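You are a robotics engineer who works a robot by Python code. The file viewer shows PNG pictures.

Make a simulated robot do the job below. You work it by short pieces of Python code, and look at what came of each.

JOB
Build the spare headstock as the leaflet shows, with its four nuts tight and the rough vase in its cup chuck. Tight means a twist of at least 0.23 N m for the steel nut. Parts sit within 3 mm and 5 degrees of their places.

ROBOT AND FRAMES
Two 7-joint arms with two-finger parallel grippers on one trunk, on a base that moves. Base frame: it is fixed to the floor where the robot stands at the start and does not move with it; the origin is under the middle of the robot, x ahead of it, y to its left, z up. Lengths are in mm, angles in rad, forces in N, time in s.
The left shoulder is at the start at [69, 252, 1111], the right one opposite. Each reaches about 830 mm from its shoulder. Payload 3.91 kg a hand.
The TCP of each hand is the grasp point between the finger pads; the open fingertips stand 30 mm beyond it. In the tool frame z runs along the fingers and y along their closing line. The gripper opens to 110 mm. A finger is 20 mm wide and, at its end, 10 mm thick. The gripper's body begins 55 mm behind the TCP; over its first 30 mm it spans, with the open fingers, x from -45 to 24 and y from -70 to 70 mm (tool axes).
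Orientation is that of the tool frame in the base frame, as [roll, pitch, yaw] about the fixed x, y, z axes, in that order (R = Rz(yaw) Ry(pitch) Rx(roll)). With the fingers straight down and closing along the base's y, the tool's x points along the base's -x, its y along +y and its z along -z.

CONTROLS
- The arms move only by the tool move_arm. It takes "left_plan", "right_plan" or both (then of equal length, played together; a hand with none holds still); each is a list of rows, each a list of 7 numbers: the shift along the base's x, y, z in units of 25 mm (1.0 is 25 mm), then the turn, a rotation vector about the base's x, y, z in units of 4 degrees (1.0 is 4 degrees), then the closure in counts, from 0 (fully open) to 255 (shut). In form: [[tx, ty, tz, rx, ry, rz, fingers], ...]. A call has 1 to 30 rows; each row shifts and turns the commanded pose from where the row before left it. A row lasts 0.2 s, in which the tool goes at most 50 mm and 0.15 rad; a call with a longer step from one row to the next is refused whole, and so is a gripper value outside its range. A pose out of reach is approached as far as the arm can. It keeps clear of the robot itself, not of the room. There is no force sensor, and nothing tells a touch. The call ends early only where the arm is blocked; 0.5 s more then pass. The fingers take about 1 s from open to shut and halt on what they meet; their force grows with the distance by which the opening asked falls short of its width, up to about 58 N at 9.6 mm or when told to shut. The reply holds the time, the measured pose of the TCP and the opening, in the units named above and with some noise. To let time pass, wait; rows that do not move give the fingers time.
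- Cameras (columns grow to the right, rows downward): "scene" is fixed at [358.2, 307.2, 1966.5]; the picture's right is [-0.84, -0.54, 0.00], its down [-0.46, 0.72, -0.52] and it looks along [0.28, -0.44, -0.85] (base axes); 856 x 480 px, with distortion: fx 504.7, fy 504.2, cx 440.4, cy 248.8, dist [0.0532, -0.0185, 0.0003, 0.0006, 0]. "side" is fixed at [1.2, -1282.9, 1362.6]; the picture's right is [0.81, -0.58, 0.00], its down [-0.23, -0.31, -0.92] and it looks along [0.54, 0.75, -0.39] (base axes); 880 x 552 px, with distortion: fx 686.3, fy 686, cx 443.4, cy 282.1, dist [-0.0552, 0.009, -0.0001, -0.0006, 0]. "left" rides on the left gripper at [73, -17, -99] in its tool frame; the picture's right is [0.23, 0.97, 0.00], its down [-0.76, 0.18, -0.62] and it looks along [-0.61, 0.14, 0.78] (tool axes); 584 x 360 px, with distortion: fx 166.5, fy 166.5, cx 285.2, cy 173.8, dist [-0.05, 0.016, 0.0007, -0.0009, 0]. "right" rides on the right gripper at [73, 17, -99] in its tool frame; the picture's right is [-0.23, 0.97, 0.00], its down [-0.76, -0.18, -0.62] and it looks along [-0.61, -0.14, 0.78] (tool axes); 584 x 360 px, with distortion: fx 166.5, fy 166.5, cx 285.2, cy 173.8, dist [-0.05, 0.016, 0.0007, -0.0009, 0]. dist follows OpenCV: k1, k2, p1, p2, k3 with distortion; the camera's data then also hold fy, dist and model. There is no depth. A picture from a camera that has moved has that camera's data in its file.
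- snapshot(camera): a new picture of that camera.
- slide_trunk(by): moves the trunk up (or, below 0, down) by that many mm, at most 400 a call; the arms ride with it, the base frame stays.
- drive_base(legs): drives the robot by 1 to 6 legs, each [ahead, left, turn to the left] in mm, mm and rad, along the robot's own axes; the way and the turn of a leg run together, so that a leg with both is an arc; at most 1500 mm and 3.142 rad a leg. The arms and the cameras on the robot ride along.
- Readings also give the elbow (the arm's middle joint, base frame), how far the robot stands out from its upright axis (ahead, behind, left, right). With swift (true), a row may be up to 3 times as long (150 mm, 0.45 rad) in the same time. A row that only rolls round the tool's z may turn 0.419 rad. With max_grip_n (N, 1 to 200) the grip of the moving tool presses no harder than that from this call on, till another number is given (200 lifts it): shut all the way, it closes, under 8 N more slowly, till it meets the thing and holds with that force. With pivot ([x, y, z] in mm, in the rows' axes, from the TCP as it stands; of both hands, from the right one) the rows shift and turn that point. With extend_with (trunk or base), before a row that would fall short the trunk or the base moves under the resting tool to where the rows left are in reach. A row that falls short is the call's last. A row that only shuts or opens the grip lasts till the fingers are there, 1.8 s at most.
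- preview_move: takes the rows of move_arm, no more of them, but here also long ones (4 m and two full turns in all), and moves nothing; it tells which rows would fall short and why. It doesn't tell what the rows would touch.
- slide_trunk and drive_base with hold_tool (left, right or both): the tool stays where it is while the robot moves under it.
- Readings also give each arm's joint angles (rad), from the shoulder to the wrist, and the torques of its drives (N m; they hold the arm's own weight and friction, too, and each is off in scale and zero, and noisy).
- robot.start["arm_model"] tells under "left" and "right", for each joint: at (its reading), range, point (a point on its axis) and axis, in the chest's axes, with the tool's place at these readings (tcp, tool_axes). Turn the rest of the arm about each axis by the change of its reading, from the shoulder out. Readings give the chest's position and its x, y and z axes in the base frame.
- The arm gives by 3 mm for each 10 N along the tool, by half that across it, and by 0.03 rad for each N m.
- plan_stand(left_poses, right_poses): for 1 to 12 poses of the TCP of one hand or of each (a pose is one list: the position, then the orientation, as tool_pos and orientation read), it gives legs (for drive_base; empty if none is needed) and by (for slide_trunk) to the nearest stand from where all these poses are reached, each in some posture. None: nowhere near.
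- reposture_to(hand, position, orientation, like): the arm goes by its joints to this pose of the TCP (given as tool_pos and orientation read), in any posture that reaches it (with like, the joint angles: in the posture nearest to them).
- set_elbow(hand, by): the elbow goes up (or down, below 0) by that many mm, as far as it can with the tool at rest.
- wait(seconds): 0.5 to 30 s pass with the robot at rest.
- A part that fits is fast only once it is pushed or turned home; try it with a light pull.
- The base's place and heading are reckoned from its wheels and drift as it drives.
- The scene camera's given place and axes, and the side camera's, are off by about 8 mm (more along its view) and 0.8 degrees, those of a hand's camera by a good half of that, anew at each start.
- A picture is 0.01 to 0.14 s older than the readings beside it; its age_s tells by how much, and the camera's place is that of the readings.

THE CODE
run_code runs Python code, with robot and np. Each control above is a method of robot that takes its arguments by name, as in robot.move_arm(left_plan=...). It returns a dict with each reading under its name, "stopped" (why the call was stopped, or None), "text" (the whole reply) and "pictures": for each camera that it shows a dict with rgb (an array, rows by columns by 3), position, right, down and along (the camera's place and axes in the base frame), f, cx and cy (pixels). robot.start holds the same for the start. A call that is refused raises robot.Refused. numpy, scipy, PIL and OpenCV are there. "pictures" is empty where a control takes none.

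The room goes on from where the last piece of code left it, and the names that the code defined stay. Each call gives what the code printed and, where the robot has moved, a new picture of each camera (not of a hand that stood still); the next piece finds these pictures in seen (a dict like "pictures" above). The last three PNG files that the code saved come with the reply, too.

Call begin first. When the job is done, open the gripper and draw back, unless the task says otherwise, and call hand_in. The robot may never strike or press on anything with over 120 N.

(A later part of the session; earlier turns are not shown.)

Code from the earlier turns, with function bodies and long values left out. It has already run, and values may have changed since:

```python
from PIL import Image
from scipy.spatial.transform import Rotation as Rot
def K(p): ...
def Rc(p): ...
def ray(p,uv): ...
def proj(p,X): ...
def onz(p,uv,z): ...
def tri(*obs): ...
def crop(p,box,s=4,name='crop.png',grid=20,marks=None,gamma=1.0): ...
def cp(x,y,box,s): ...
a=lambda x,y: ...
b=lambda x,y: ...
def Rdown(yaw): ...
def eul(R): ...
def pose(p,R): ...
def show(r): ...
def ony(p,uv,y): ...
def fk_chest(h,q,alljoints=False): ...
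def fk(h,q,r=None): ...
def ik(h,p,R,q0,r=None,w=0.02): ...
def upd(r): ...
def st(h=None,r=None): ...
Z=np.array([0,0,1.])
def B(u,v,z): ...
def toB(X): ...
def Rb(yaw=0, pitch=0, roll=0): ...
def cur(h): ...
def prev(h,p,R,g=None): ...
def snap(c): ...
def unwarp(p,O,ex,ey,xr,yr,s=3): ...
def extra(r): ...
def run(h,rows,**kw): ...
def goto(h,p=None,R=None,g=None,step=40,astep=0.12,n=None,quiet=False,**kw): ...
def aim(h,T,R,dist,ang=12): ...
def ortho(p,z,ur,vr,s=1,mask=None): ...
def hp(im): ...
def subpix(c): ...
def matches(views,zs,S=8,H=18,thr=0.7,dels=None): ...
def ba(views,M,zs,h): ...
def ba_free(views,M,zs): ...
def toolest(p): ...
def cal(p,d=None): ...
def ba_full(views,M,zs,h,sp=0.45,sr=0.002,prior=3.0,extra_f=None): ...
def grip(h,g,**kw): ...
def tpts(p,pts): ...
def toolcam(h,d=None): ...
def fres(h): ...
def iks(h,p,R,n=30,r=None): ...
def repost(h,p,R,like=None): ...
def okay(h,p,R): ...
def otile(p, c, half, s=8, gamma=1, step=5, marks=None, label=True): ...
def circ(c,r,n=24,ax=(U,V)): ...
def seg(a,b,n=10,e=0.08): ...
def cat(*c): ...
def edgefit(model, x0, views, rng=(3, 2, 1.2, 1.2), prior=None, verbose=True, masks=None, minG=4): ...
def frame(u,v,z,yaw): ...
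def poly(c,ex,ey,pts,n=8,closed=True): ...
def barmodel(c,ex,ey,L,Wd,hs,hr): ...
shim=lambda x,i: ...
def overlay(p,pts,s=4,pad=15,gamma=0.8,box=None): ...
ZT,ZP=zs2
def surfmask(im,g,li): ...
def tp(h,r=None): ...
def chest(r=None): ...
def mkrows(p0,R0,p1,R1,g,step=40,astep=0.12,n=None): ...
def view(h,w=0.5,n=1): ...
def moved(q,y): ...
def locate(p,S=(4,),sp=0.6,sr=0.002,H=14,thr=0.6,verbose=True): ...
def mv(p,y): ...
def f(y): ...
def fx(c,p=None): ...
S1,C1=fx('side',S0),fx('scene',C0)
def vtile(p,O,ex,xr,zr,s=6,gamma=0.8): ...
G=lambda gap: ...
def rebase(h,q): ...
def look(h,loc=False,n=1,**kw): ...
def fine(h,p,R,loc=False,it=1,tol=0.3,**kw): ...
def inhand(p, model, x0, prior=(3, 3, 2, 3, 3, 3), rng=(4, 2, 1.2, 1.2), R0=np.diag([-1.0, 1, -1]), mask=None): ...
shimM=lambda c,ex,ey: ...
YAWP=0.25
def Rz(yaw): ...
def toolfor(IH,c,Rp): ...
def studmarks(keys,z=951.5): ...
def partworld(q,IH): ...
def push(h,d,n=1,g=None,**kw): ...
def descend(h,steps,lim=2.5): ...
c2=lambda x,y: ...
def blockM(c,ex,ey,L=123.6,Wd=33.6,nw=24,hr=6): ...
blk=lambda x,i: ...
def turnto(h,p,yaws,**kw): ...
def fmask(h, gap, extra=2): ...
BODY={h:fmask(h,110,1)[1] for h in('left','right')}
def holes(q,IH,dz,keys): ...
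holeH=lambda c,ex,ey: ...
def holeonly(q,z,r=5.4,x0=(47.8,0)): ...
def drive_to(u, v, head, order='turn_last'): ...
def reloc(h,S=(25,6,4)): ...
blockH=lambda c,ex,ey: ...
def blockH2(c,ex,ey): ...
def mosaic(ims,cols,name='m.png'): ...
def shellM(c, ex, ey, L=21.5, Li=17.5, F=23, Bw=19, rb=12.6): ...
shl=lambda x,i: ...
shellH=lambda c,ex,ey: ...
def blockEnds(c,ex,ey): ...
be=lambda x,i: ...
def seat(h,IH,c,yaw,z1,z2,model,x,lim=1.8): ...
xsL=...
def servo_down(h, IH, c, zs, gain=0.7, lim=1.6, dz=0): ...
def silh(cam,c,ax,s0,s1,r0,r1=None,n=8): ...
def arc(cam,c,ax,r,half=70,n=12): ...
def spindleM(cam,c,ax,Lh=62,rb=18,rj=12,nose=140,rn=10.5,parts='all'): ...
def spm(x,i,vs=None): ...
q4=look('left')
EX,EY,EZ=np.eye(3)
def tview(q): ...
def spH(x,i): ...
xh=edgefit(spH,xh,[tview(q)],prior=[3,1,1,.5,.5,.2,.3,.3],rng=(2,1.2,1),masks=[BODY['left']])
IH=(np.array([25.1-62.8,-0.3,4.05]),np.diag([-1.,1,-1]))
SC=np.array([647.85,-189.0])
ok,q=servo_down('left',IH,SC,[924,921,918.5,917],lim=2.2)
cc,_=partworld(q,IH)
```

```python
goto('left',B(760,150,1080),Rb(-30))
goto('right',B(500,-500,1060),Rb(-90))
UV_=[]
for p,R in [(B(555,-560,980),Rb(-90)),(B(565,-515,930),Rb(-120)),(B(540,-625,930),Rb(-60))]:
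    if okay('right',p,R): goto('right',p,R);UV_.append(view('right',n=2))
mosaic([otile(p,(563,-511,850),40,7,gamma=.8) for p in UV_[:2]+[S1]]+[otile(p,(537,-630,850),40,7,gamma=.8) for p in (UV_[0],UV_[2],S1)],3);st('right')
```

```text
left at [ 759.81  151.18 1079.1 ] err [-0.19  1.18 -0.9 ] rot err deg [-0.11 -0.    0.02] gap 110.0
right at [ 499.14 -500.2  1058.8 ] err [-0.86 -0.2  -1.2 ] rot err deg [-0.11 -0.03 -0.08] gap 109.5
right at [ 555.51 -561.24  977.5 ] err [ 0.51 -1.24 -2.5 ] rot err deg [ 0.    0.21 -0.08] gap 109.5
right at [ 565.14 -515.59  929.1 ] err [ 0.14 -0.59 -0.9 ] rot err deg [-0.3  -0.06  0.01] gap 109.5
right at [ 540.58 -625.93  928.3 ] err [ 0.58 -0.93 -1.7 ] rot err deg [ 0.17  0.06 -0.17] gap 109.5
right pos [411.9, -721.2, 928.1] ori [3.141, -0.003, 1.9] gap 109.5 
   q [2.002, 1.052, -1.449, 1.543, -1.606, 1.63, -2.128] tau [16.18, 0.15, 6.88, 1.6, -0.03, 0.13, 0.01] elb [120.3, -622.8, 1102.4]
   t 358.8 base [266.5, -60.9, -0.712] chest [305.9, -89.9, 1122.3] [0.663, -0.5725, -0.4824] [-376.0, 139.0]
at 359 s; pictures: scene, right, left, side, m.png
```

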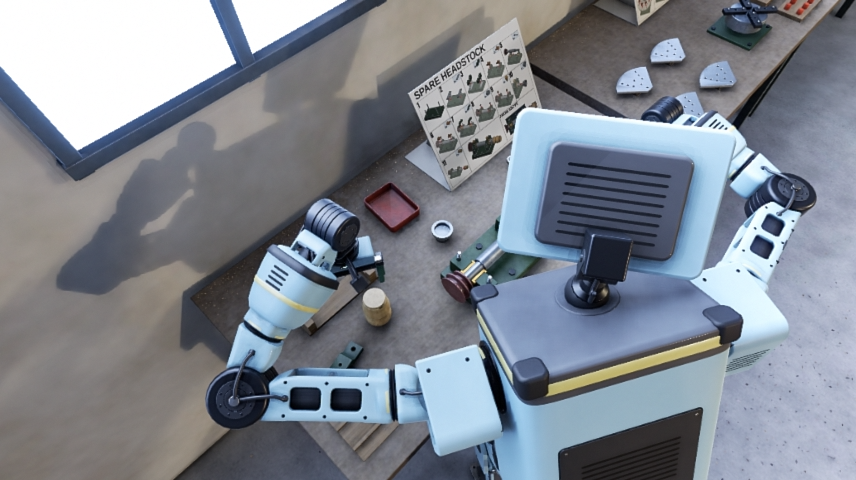

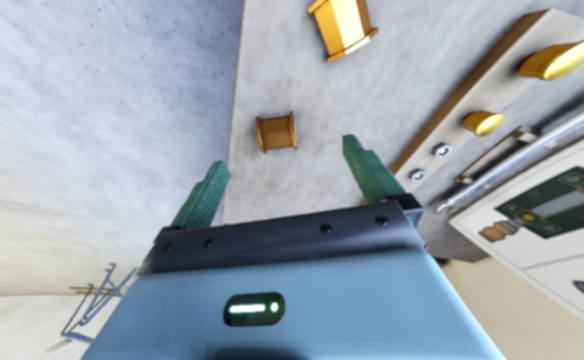

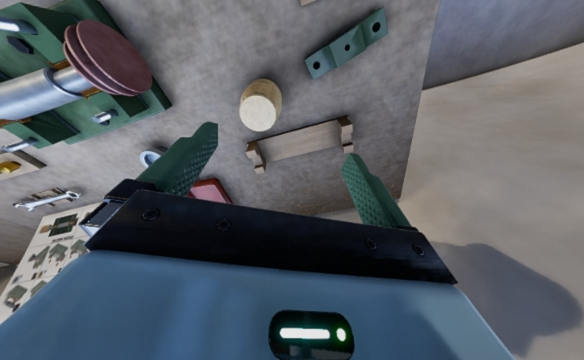

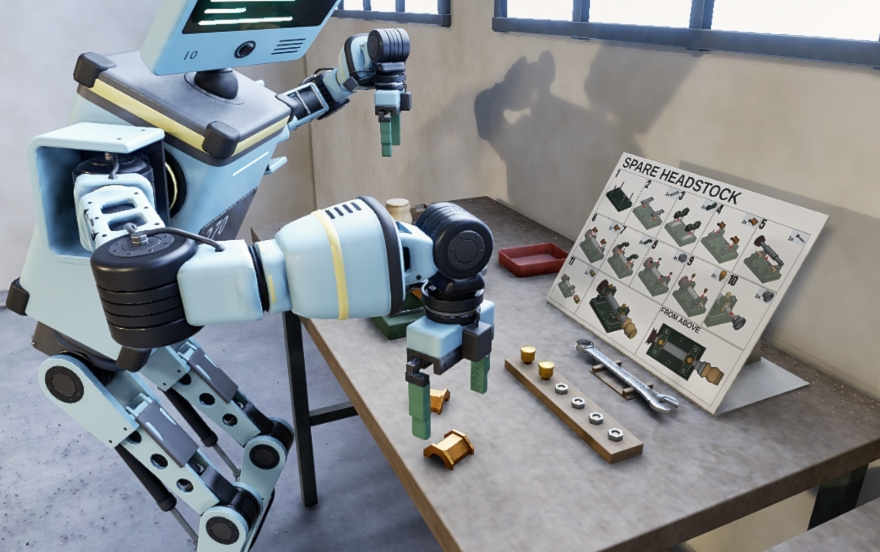

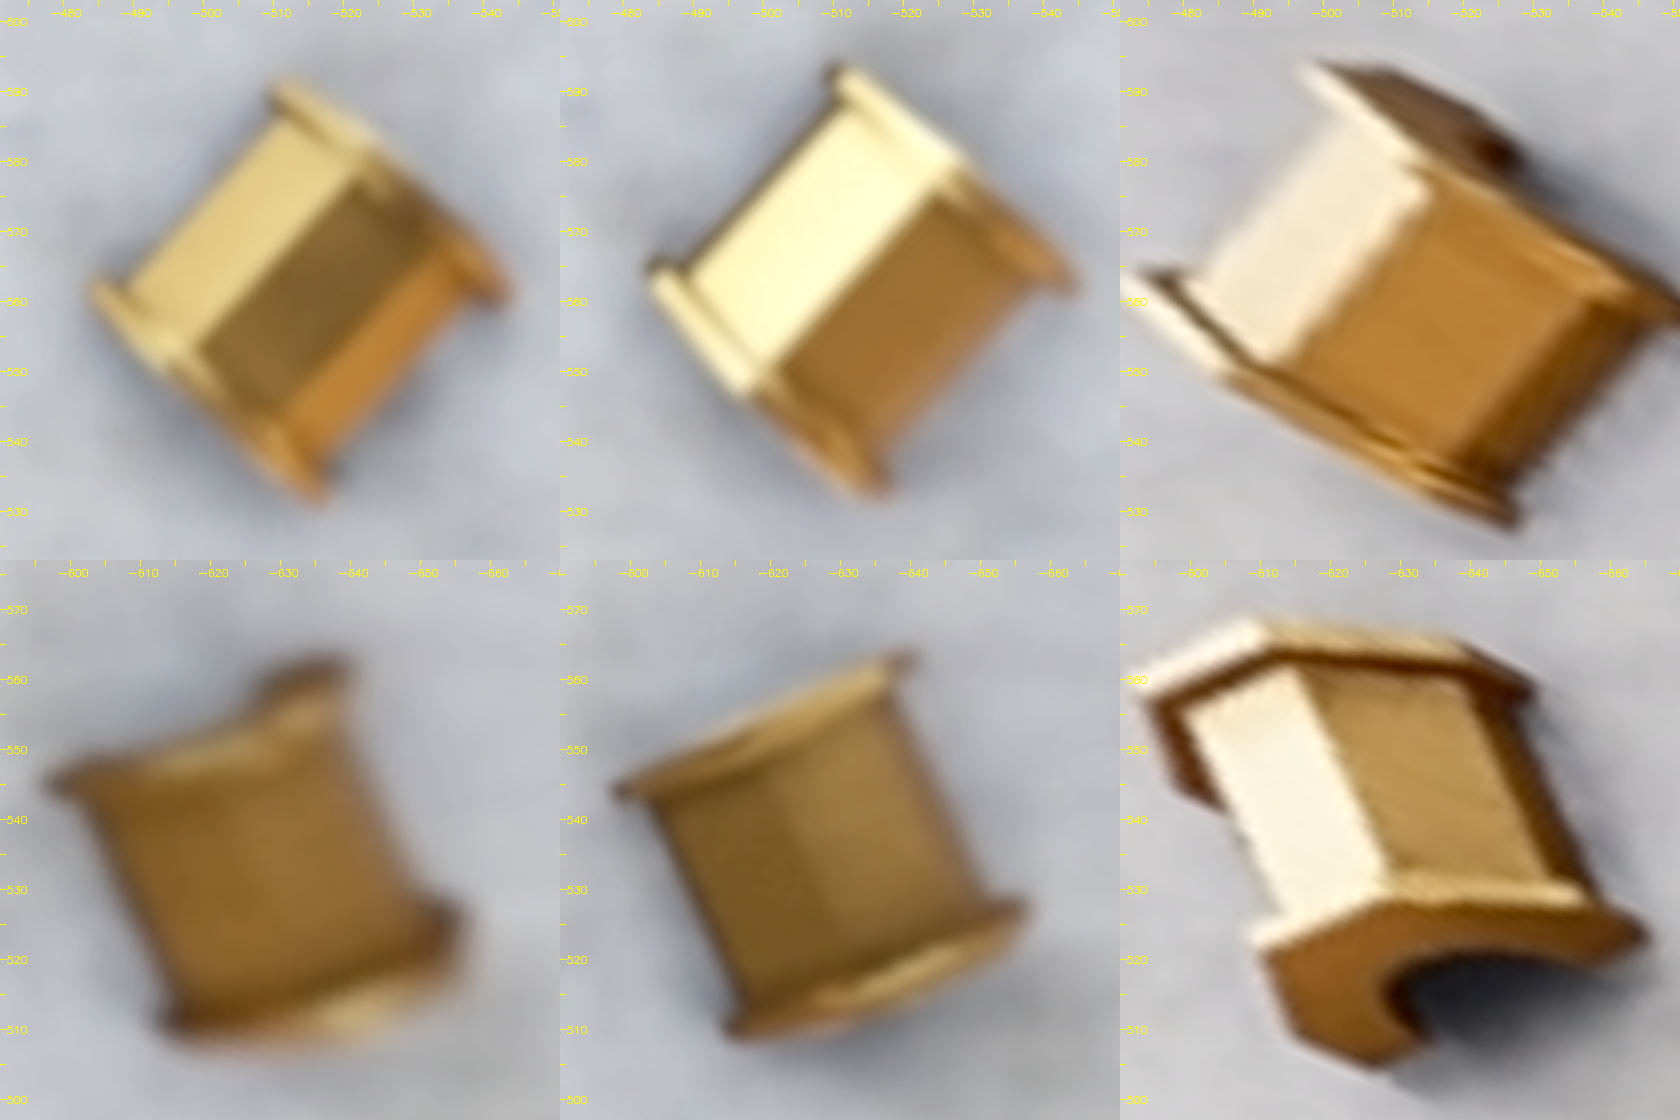

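```python
from scipy.spatial import ConvexHull
class Solid:
    def __init__(s): s.P=[];s.T=[];s.H=[]
    def line(s,a,b,d=3.0):
        a=np.array(a,float);b=np.array(b,float);n=max(2,int(np.linalg.norm(b-a)/d));p,t=seg(a,b,n,min(.3,1.2/np.linalg.norm(b-a)));s.P.append(p);s.T.append(t)
    def hull(s,pts): s.H.append(ConvexHull(np.array(pts,float)).equations)
    def prism(s,prof,y0,y1,skip=(),hull=True,d=3.0):
        for i,(x,z) in enumerate(prof):
            s.line((x,y0,z),(x,y1,z),d)
            if i in skip: continue
            x2,z2=prof[(i+1)%len(prof)]
            for y in(y0,y1): s.line((x,y,z),(x2,y,z2),d)
        if hull: s.hull([(x,y,z) for x,z in prof for y in(y0,y1)])
    def circle(s,c,r,n=20): p,t=circ(np.array(c,float),r,n,(EX,EY));s.P.append(p);s.T.append(t)
    def vis(s,cam,extra=()):
        P_=np.vstack(s.P);T_=np.vstack(s.T);d=cam-P_;d/=np.linalg.norm(d,axis=1,keepdims=True);ok=np.ones(len(P_),bool)
        for E in list(s.H)+list(extra):
            num=-(P_@E[:,:3].T+E[:,3]+0.15);den=d@E[:,:3].T
            with np.errstate(divide='ignore',invalid='ignore'): t=num/den
            tin=np.where(den<0,t,-1e9).max(1);tout=np.where(den>0,t,1e9).min(1)
            ok&=~((np.maximum(tin,0)<tout))
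        return P_[ok],T_[ok]
def fingers_local(q,c,R):
    t,Rt=q.get('tool',(np.zeros(3),np.eye(3)));out=[]
    if 'gap' not in q: return out
    for sg in(-1,1):
        for pts in([[sx*11,sg*(q['gap']/2+y),z] for sx in(-1,1) for y in(0.8,12) for z in(31,-60)],[[sx*11,sg*(q['gap']/2+y),z] for sx in(-1,1) for y in(0.8,18) for z in(8,-60)]):
            out.append(ConvexHull((t+np.array(pts)@Rt.T-c)@R).equations)
    return out
def poseof(x): return B(*x[:3]),Rz(x[3])@Rot.from_rotvec(np.radians([x[4],x[5],0])).as_matrix()
def fitsolid(S,x0,views,prior=(5,5,.3,10,.05,.05),rng=(3,2,1.2,1),s=7):
    vs=[cal(v) for v in views];x=np.array(x0,float)
    for rr in(rng[:2],rng[2:]):
        c,R=poseof(x);VIS=[S.vis((v['position']-c)@R,fingers_local(v,c,R)) for v in vs]
        def m(x,i):
            c,R=poseof(x);return c+VIS[i][0]@R.T,VIS[i][1]@R.T
        xx=x.copy();fixed=np.array(prior)<0.1;xx[fixed]=np.array(x0,float)[fixed]
        x=edgefit(m,xx,vs,rng=rr,prior=prior,masks=[BODY.get(v.get('cam')) for v in vs],verbose=rr is not rng[:2] and len(rr)==len(rng[2:]) and rr==rng[2:])
    return x,[overlay(v,m(x,i)[0],s,10) for i,v in enumerate(vs)]
def octp(a,h): k=a*np.tan(np.pi/8);return [(a,0),(a,k),(a-(h-k),h),(-a+(h-k),h),(-a,k),(-a,0)]
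USH=Solid();USH.prism(octp(22.8,22.3),17.6,21.4,skip=(5,));USH.prism(octp(22.8,22.3),-21.4,-17.6,skip=(5,));USH.prism(octp(19,18.6),-17.6,17.6,skip=(5,))
xA,imA=fitsolid(USH,[563,-513.5,ZT,-133,0,0],UV_[:2]);xB,imB=fitsolid(USH,[535.5,-627.5,ZT,-68,0,0],[UV_[0],UV_[2]])
mosaic(imA+imB,4)
```

```text
fit [ 561.42 -514.91  839.54 -133.63   -0.      0.03] used 325 / 401 med px 0.40
fit [ 536.32 -629.32  839.45  -65.25    0.01    0.03] used 272 / 374 med px 0.25
at 359 s; pictures: m.png
```

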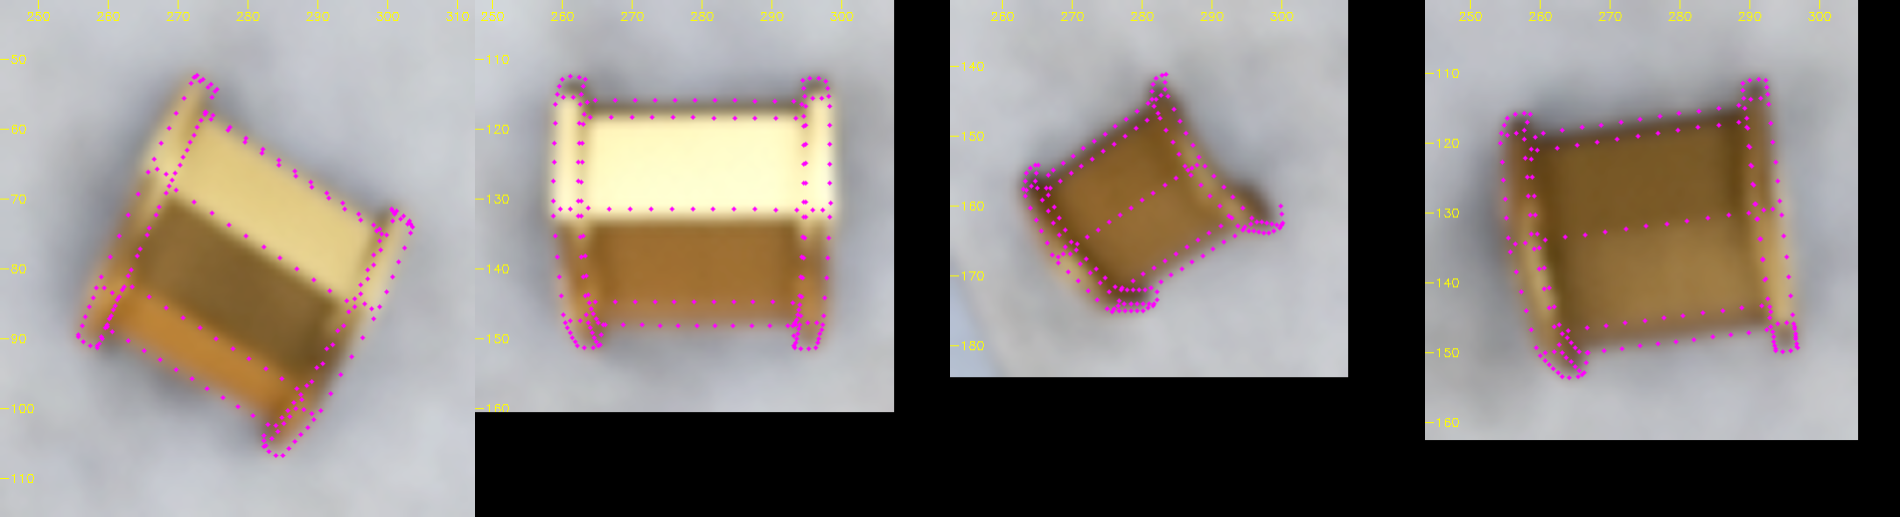

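```python
def solid_inhand(q,S,x0,prior=(2,1,3,.3,3,1),rng=(3,2,1.2,1),R0=np.diag([-1.,1,-1])):
    t=tview(q);t['gap']=q['gap'];t.pop('tool',None);x=np.array(x0,float)
    po=lambda x:(x[:3],Rot.from_rotvec(np.radians(x[3:6])).as_matrix()@R0)
    c,R=po(x);P_,T_=S.vis((t['position']-c)@R,fingers_local(t,c,R))
    def m(x,i):
        c,R=po(x);return c+P_@R.T,T_@R.T
    x=edgefit(m,x,[t],rng=rng,prior=prior,masks=[BODY[q['cam']]]);return x,po(x),overlay(t,m(x,0)[0],7,15)
def pick_ush(x0,yaw):
    goto('right',B(x0[0],x0[1],930),Rb(yaw),g=G(66),quiet=True)
    q=fine('right',B(x0[0],x0[1],903),Rb(yaw));x,im=fitsolid(USH,[x0[0],x0[1],ZT-.5,yaw,0,0],[q]);rebase('right',q)
    goto('right',B(x[0],x[1],x[2]+41),Rb(x[3]),step=12)
    grip('right',255,max_grip_n=25);q1=look('right');xh,IH,im1=solid_inhand(q1,USH,[0,0,41,0,0,0])
    goto('right',cur('right')[0]+Z*12,step=6);q=look('right');xh,IH,im2=solid_inhand(q,USH,xh)
    mosaic(im+[im1,im2],3);return xh,IH
xh,IH=pick_ush(xB,xB[3])
```

```text
right est [ 536.69 -629.38  902.31] minus cmd [ 0.37 -0.06 -0.69] rot [ 0.15 -0.06  0.35]
right est [ 536.54 -630.56  903.46] minus cmd [ 0.22 -1.24  0.46] rot [ 0.22  0.03 -0.11]
fit [ 536.53 -630.34  839.15  -64.85    0.01    0.01] used 152 / 182 med px 0.18
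right at [ 535.95 -630.49  879.8 ] err [-0.58 -0.15 -0.35] rot err deg [-0.35  0.07 -0.19] gap 65.4
right gap 42.7
right est [ 536.5  -628.51  879.77] minus cmd [-0.03  1.84 -0.38] rot [-0.35  0.06 -0.25]
fit [ 0.72  0.17 39.8   0.18  2.04  0.2 ] used 155 / 181 med px 0.30
right at [ 537.31 -629.62  890.7 ] err [ 0.78  0.73 -1.45] rot err deg [-0.35  0.07 -0.31] gap 42.7
right est [ 537.02 -629.01  890.55] minus cmd [ 0.49  1.33 -1.6 ] rot [-0.4   0.06 -0.31]
fit [ 0.68  0.12 39.98  0.1   2.39  0.13] used 154 / 191 med px 0.30
at 366 s; pictures: scene, right, side, m.png
```

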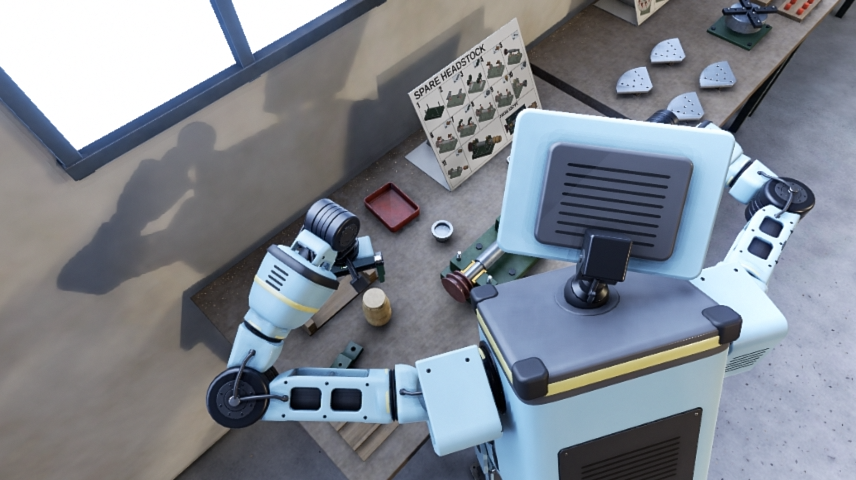

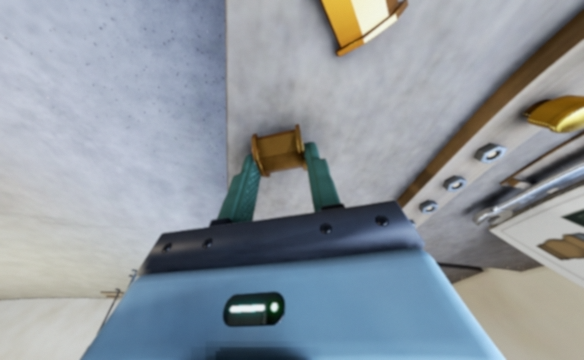

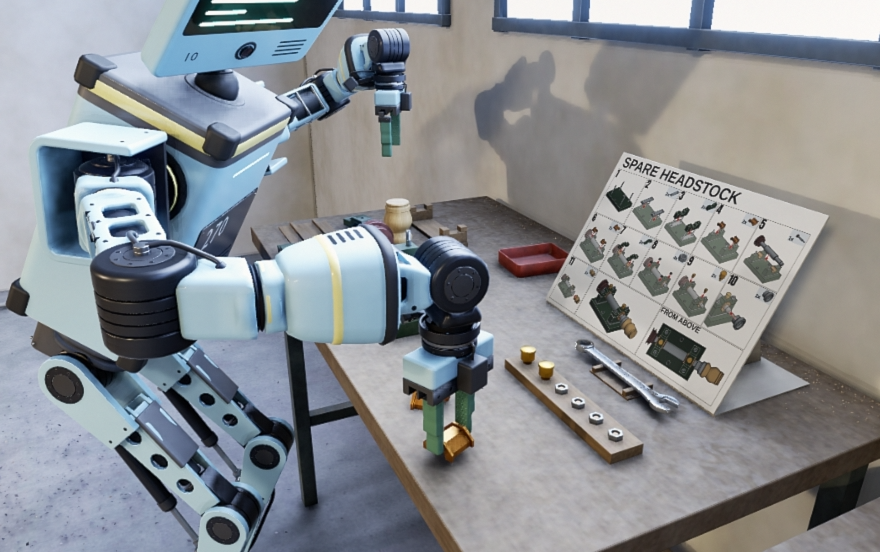

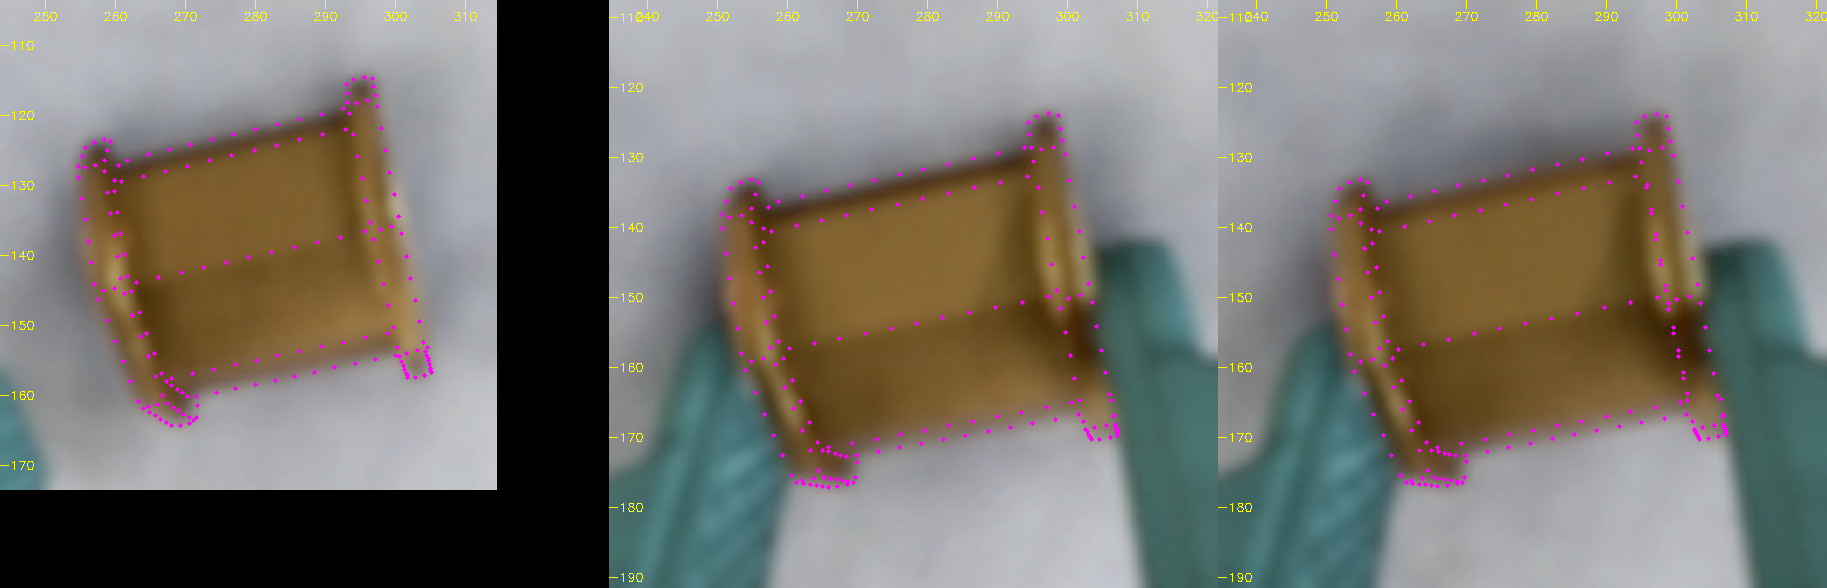

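```python
goto('right',B(545,-620,1000),step=20)
goto('right',B(630,-330,1010),Rb(-20),step=22)
goto('right',B(647.8,-104.5,1010),Rb(YAWP),step=22)
goto('right',B(647.8,-104.5,988),step=15);q=look('right',True)
xh,IH,im=solid_inhand(q,USH,xh,prior=(2,1,3,.3,1,1));Image.fromarray(im).save('ih.png');st('right')
```

```text
right at [ 545.61 -620.89  998.2 ] err [ 0.61 -0.89 -1.8 ] rot err deg [-0.35  0.07 -0.31] gap 42.7
right at [ 630.1  -329.44 1008.3 ] err [ 0.1   0.56 -1.7 ] rot err deg [-0.35 -0.36 -0.7 ] gap 42.7
right at [ 648.85 -103.82 1010.  ] err [1.05 0.68 0.  ] rot err deg [-0.09 -0.4  -0.49] gap 42.7
right at [ 648.44 -103.8   986.9 ] err [ 0.64  0.7  -1.1 ] rot err deg [-0.09 -0.4   0.02] gap 42.7
locate n 70 med px 0.15 shift [ 0.19 -0.6   0.12] rot [-0.07 -0.02  0.04] -> tool [ 647.92 -104.57  987.29]
right est [ 647.92 -104.57  987.29] minus cmd [ 0.12 -0.07 -0.71] rot [-0.05 -0.37 -0.04]
fit [ 2.94  0.5  38.82  0.08  5.01 -0.23] used 169 / 186 med px 0.33
right pos [616.1, -228.9, 986.9] ori [3.141, 0.007, 2.956] gap 42.7 
   q [2.14, -0.037, -1.45, 1.698, -1.494, 1.676, -1.923] tau [17.21, 0.48, 7.61, 0.47, -0.01, 0.09, -0.06] elb [431.3, -478.9, 1140.6]
   t 375.6 base [266.5, -60.9, -0.712] chest [305.2, -89.3, 1125.6] [0.6644, -0.5738, -0.4789] [-376.0, 139.0]
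at 376 s; pictures: scene, right, side, ih.png
```

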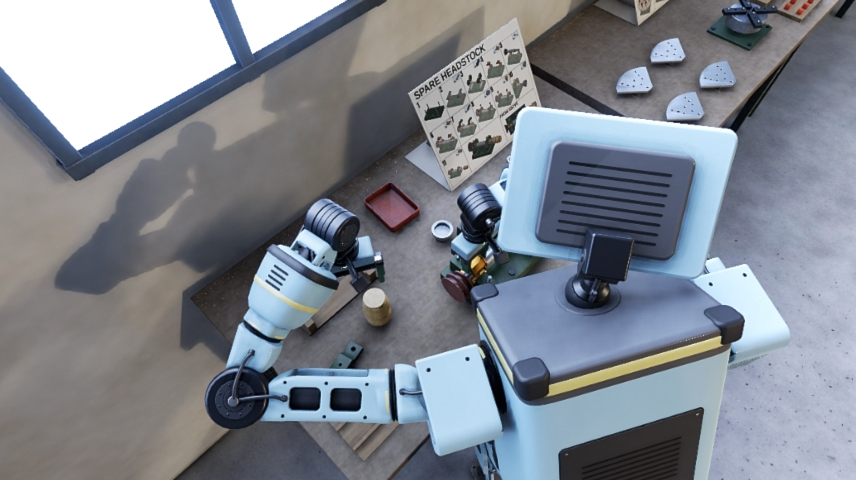

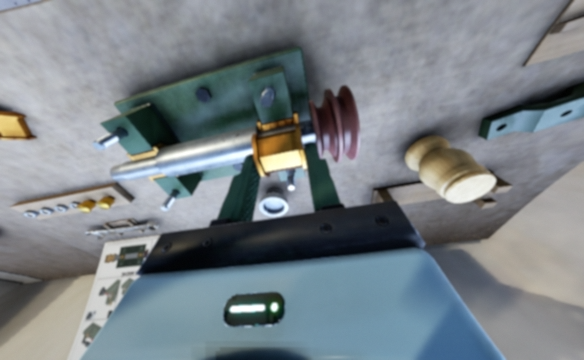

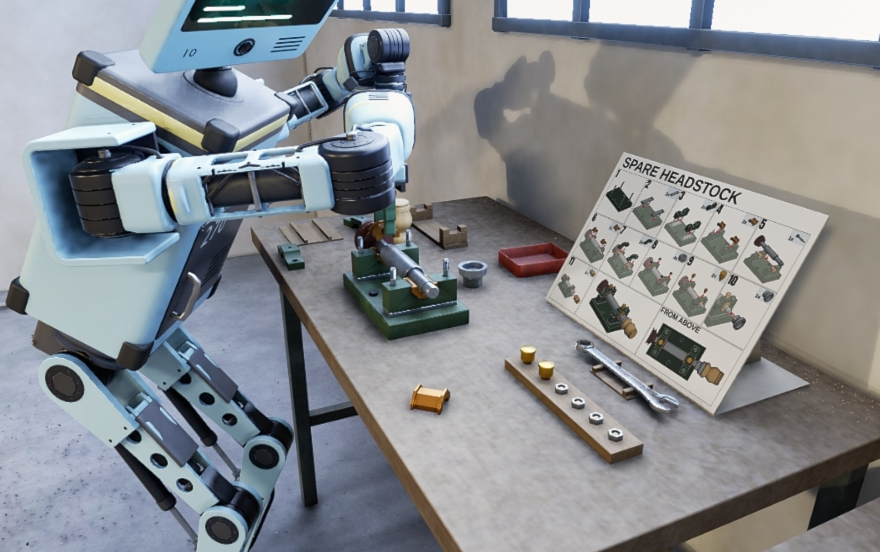

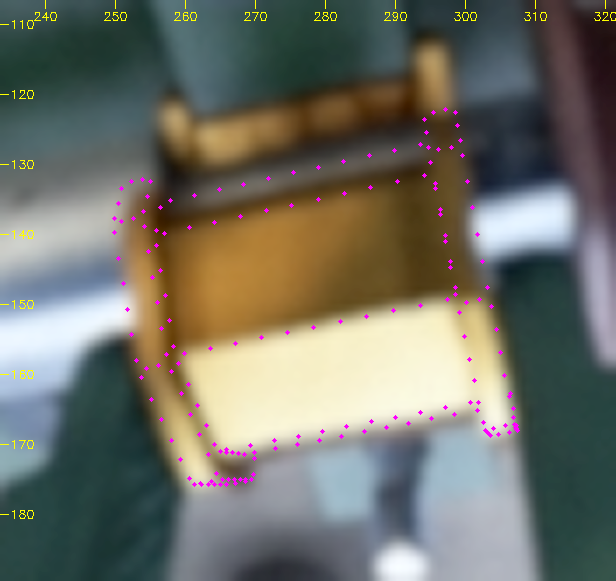

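```python
IH=(np.array([0.4,0.15,41.2]),np.diag([-1.,1,-1]))
rebase('right',q);goto('right',cur('right')[0]-Z*4,Rb(YAWP),quiet=True)
ok,q=servo_down('right',IH,np.array([647.85,-104.4]),[937,933.5,930.5,928,926.5],lim=1.5)
crop(q,(230,100,330,200),8,'ih.png',grid=10)
```

```text
part [ 647.96 -104.3   942.48] err [0.11 0.1 ] lag 0.4
part [ 648.18 -104.31  936.86] err [0.33 0.09] lag 0.3
part [ 647.87 -104.03  933.12] err [0.02 0.37] lag -0.1
part [ 647.82 -104.25  930.69] err [-0.03  0.15] lag 0.1
part [ 647.83 -104.32  928.2 ] err [-0.02  0.08] lag 0.3
part [ 648.12 -104.6   926.92] err [ 0.27 -0.2 ] lag 0.7
at 382 s; pictures: scene, right, side, ih.png
```

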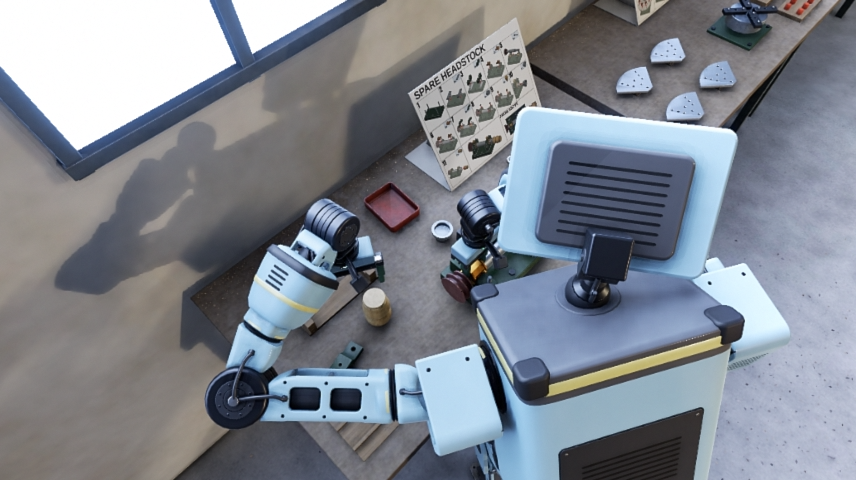

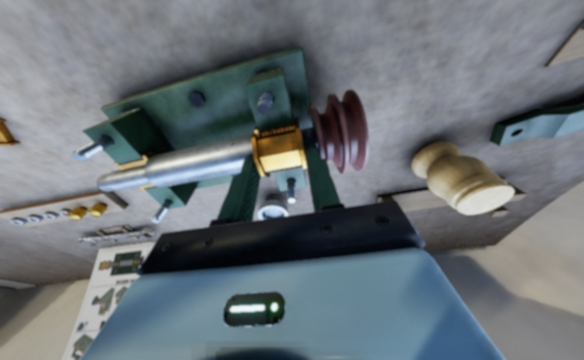

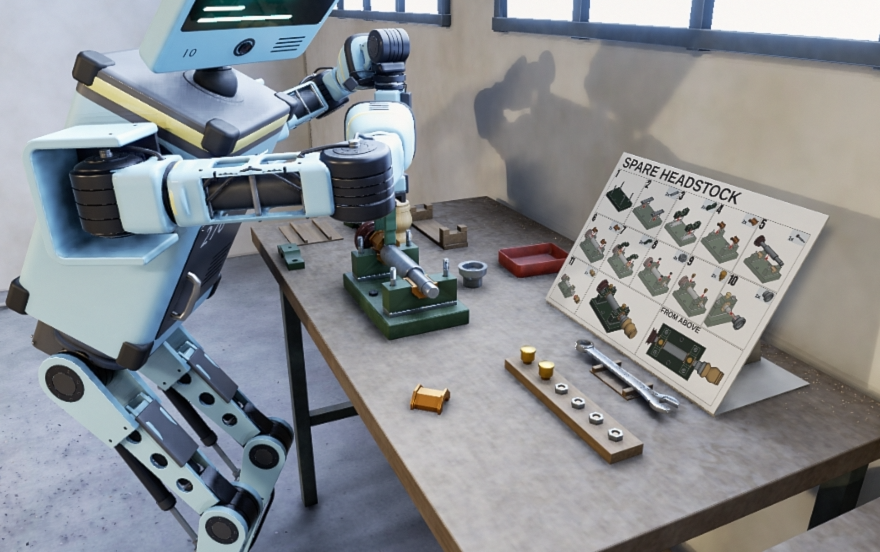

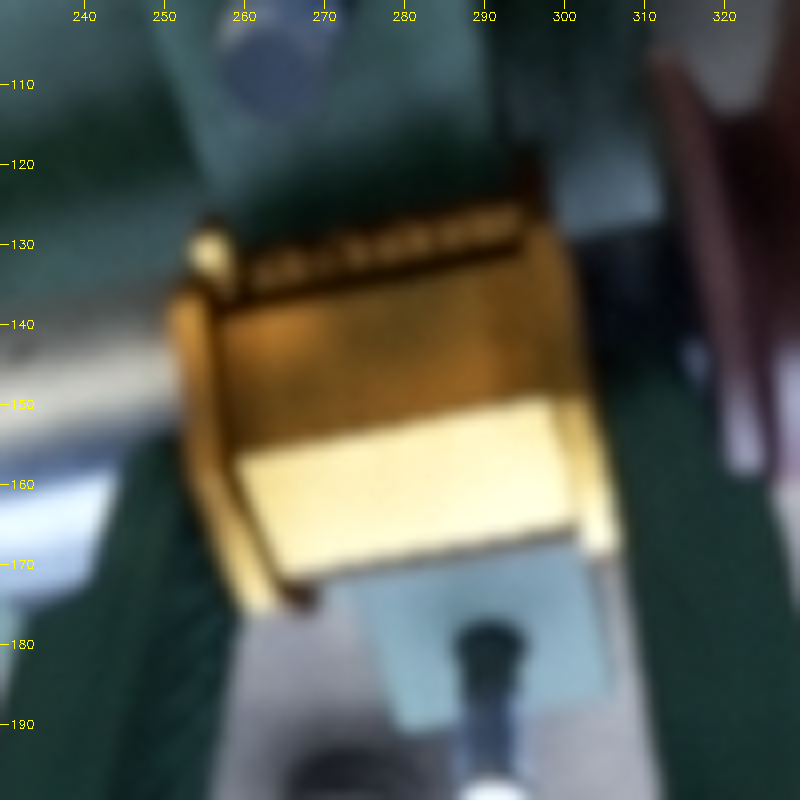

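```python
grip('right',G(47));q=look('right',True)
im0=crop(q,(230,100,330,200),6,None,grid=10)
goto('right',cur('right')[0]+Z*35,step=12);q=look('right',True,n=2)
xuL,im=fitsolid(USH,[647.85,-104.5,920,YAWP,0,0],[q],prior=(2,2,3,2,.05,3))
mosaic([im0]+im,2)
```

```text
right gap 46.9
locate n 61 med px 0.14 shift [ 0.49 -0.45  0.92] rot [-0.03  0.03  0.06] -> tool [ 648.17 -104.71  968.27]
right est [ 648.17 -104.71  968.27] minus cmd [0.49 0.18 0.84] rot [ 0.06 -0.06 -0.05]
right at [ 648.42 -103.7  1001.3 ] err [ 0.74  1.2  -1.13] rot err deg [ 0.21 -0.11 -0.09] gap 46.9
locate n 77 med px 0.12 shift [-0.03 -0.9   0.75] rot [-0.08  0.02  0.05] -> tool [ 648.   -104.74 1002.08]
right est [ 648.   -104.74 1002.08] minus cmd [ 0.32  0.15 -0.35] rot [ 0.19  0.   -0.03]
fit [ 646.17 -103.41  921.91    0.13    0.01    1.47] used 158 / 195 med px 0.25
at 384 s; pictures: scene, right, side, m.png
```

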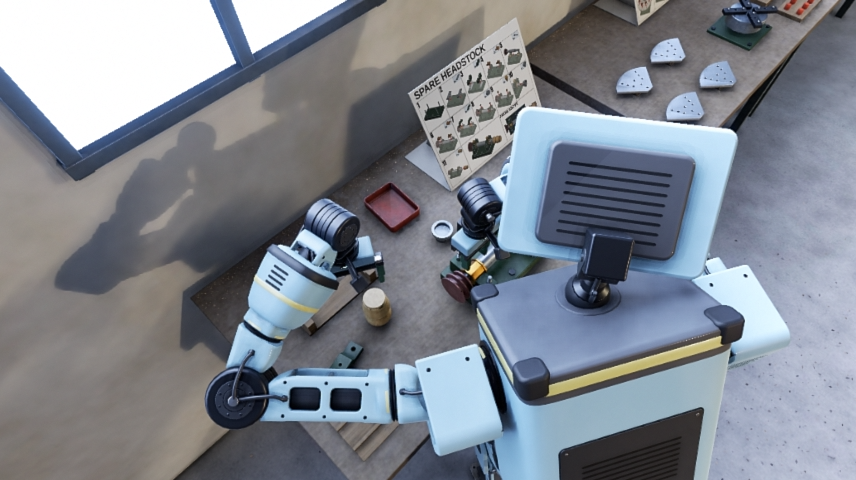

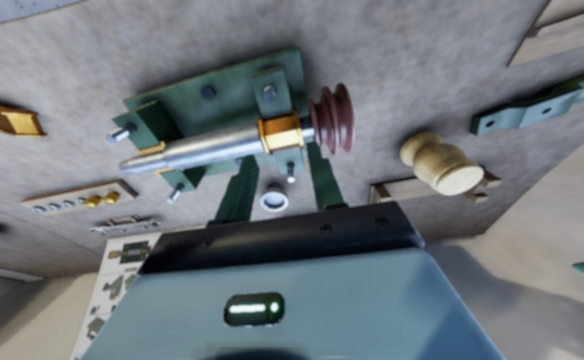

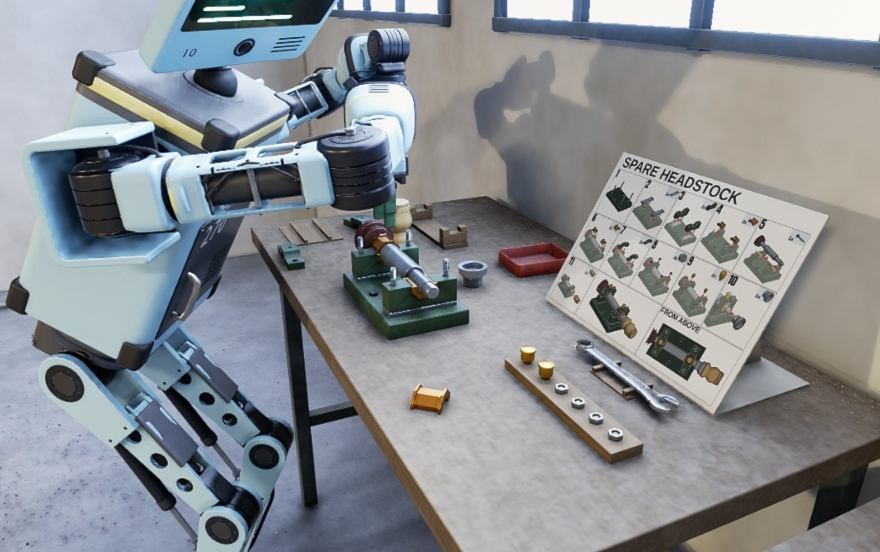

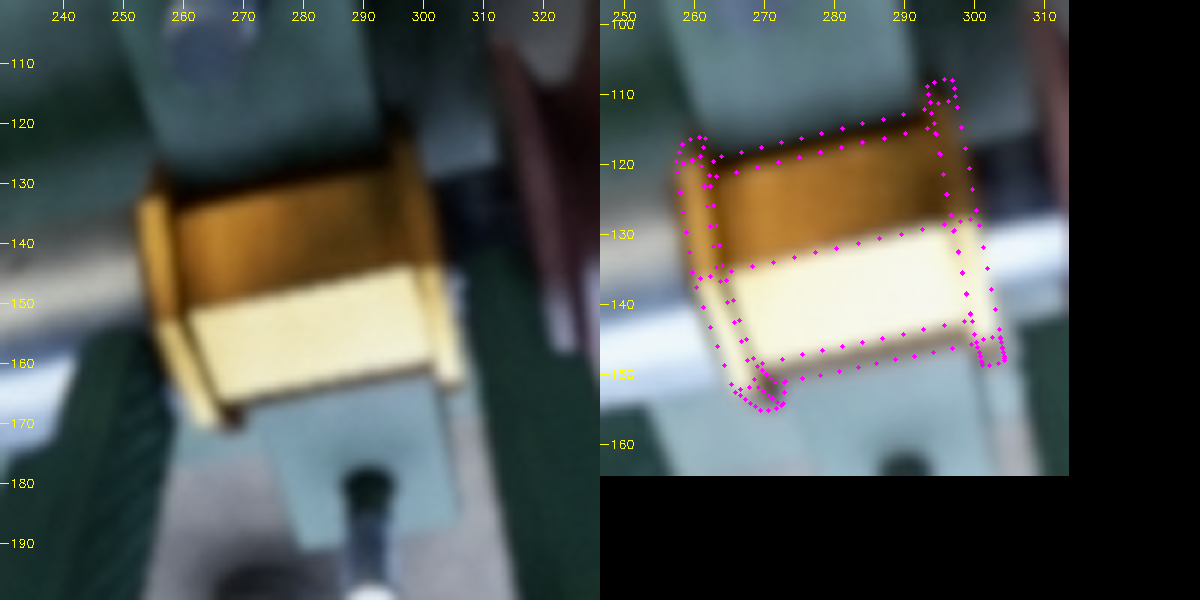

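```python
goto('right',B(630,-330,1020),Rb(-50),step=35)
goto('right',B(561.4,-514.9,980),Rb(-133.6),step=35,g=G(66))
xh,IH=pick_ush(xA,xA[3])
qpick=view('right',w=0)
goto('right',B(570,-505,1000),step=20)
goto('right',B(647.9,-273.7,1005),Rb(YAWP),step=22,astep=0.1)
goto('right',B(647.9,-273.7,988),step=15);q=look('right',True)
xh2,IH2,im=solid_inhand(q,USH,xh,prior=(.3,.5,3,.1,.1,.3))
mosaic([crop(p,(230,100,330,200),8,None,grid=10) for p in(qpick,q)]+[im],3,'ih.png')
```

```text
right at [ 629.87 -328.77 1019.4 ] err [-0.13  1.23 -0.6 ] rot err deg [ 0.14 -0.08 -0.49] gap 46.9
right at [ 561.65 -516.47  979.6 ] err [ 0.25 -1.57 -0.4 ] rot err deg [-0.1   0.14 -0.37] gap 65.7
right est [ 561.34 -514.86  902.95] minus cmd [-0.07  0.05 -0.05] rot [-0.14  0.19 -0.2 ]
right est [ 560.71 -514.77  903.64] minus cmd [-0.71  0.14  0.64] rot [ 0.23 -0.15 -0.21]
fit [ 561.05 -514.72  840.96 -132.76   -0.      0.04] used 157 / 182 med px 0.29
right at [ 561.96 -513.86  881.6 ] err [ 0.91  0.86 -0.36] rot err deg [0.1  0.19 0.05] gap 65.7
right gap 42.7
right est [ 562.1  -513.81  881.22] minus cmd [ 1.05  0.92 -0.74] rot [0.01 0.13 0.2 ]
fit [-0.15  0.47 40.88 -0.11  3.76  0.33] used 160 / 181 med px 0.24
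right at [ 562.59 -516.08  894.  ] err [ 1.54 -1.36  0.04] rot err deg [0.1  0.19 0.16] gap 42.7
right est [ 562.56 -514.49  893.86] minus cmd [ 1.5   0.23 -0.1 ] rot [0.06 0.06 0.18]
fit [-0.13  0.47 40.85 -0.05  3.66  0.38] used 169 / 186 med px 0.31
right at [ 572.24 -505.37 1000.4 ] err [ 2.24 -0.37  0.4 ] rot err deg [0.18 0.11 0.16] gap 42.7
right at [ 649.32 -273.8  1003.9 ] err [ 1.42 -0.1  -1.1 ] rot err deg [0.26 0.06 0.14] gap 42.7
right at [ 648.49 -274.26  987.1 ] err [ 0.59 -0.56 -0.9 ] rot err deg [0.26 0.06 0.02] gap 42.7
locate n 95 med px 0.08 shift [ 0.48 -0.54  0.41] rot [ 0.   -0.04  0.03] -> tool [ 648.67 -274.68  987.32]
right est [ 648.67 -274.68  987.32] minus cmd [ 0.77 -0.98 -0.68] rot [0.28 0.04 0.  ]
fit [ 0.49  0.33 41.37 -0.06  3.7  -0.16] used 161 / 191 med px 0.38
at 404 s; pictures: scene, right, side, m.png, ih.png
```

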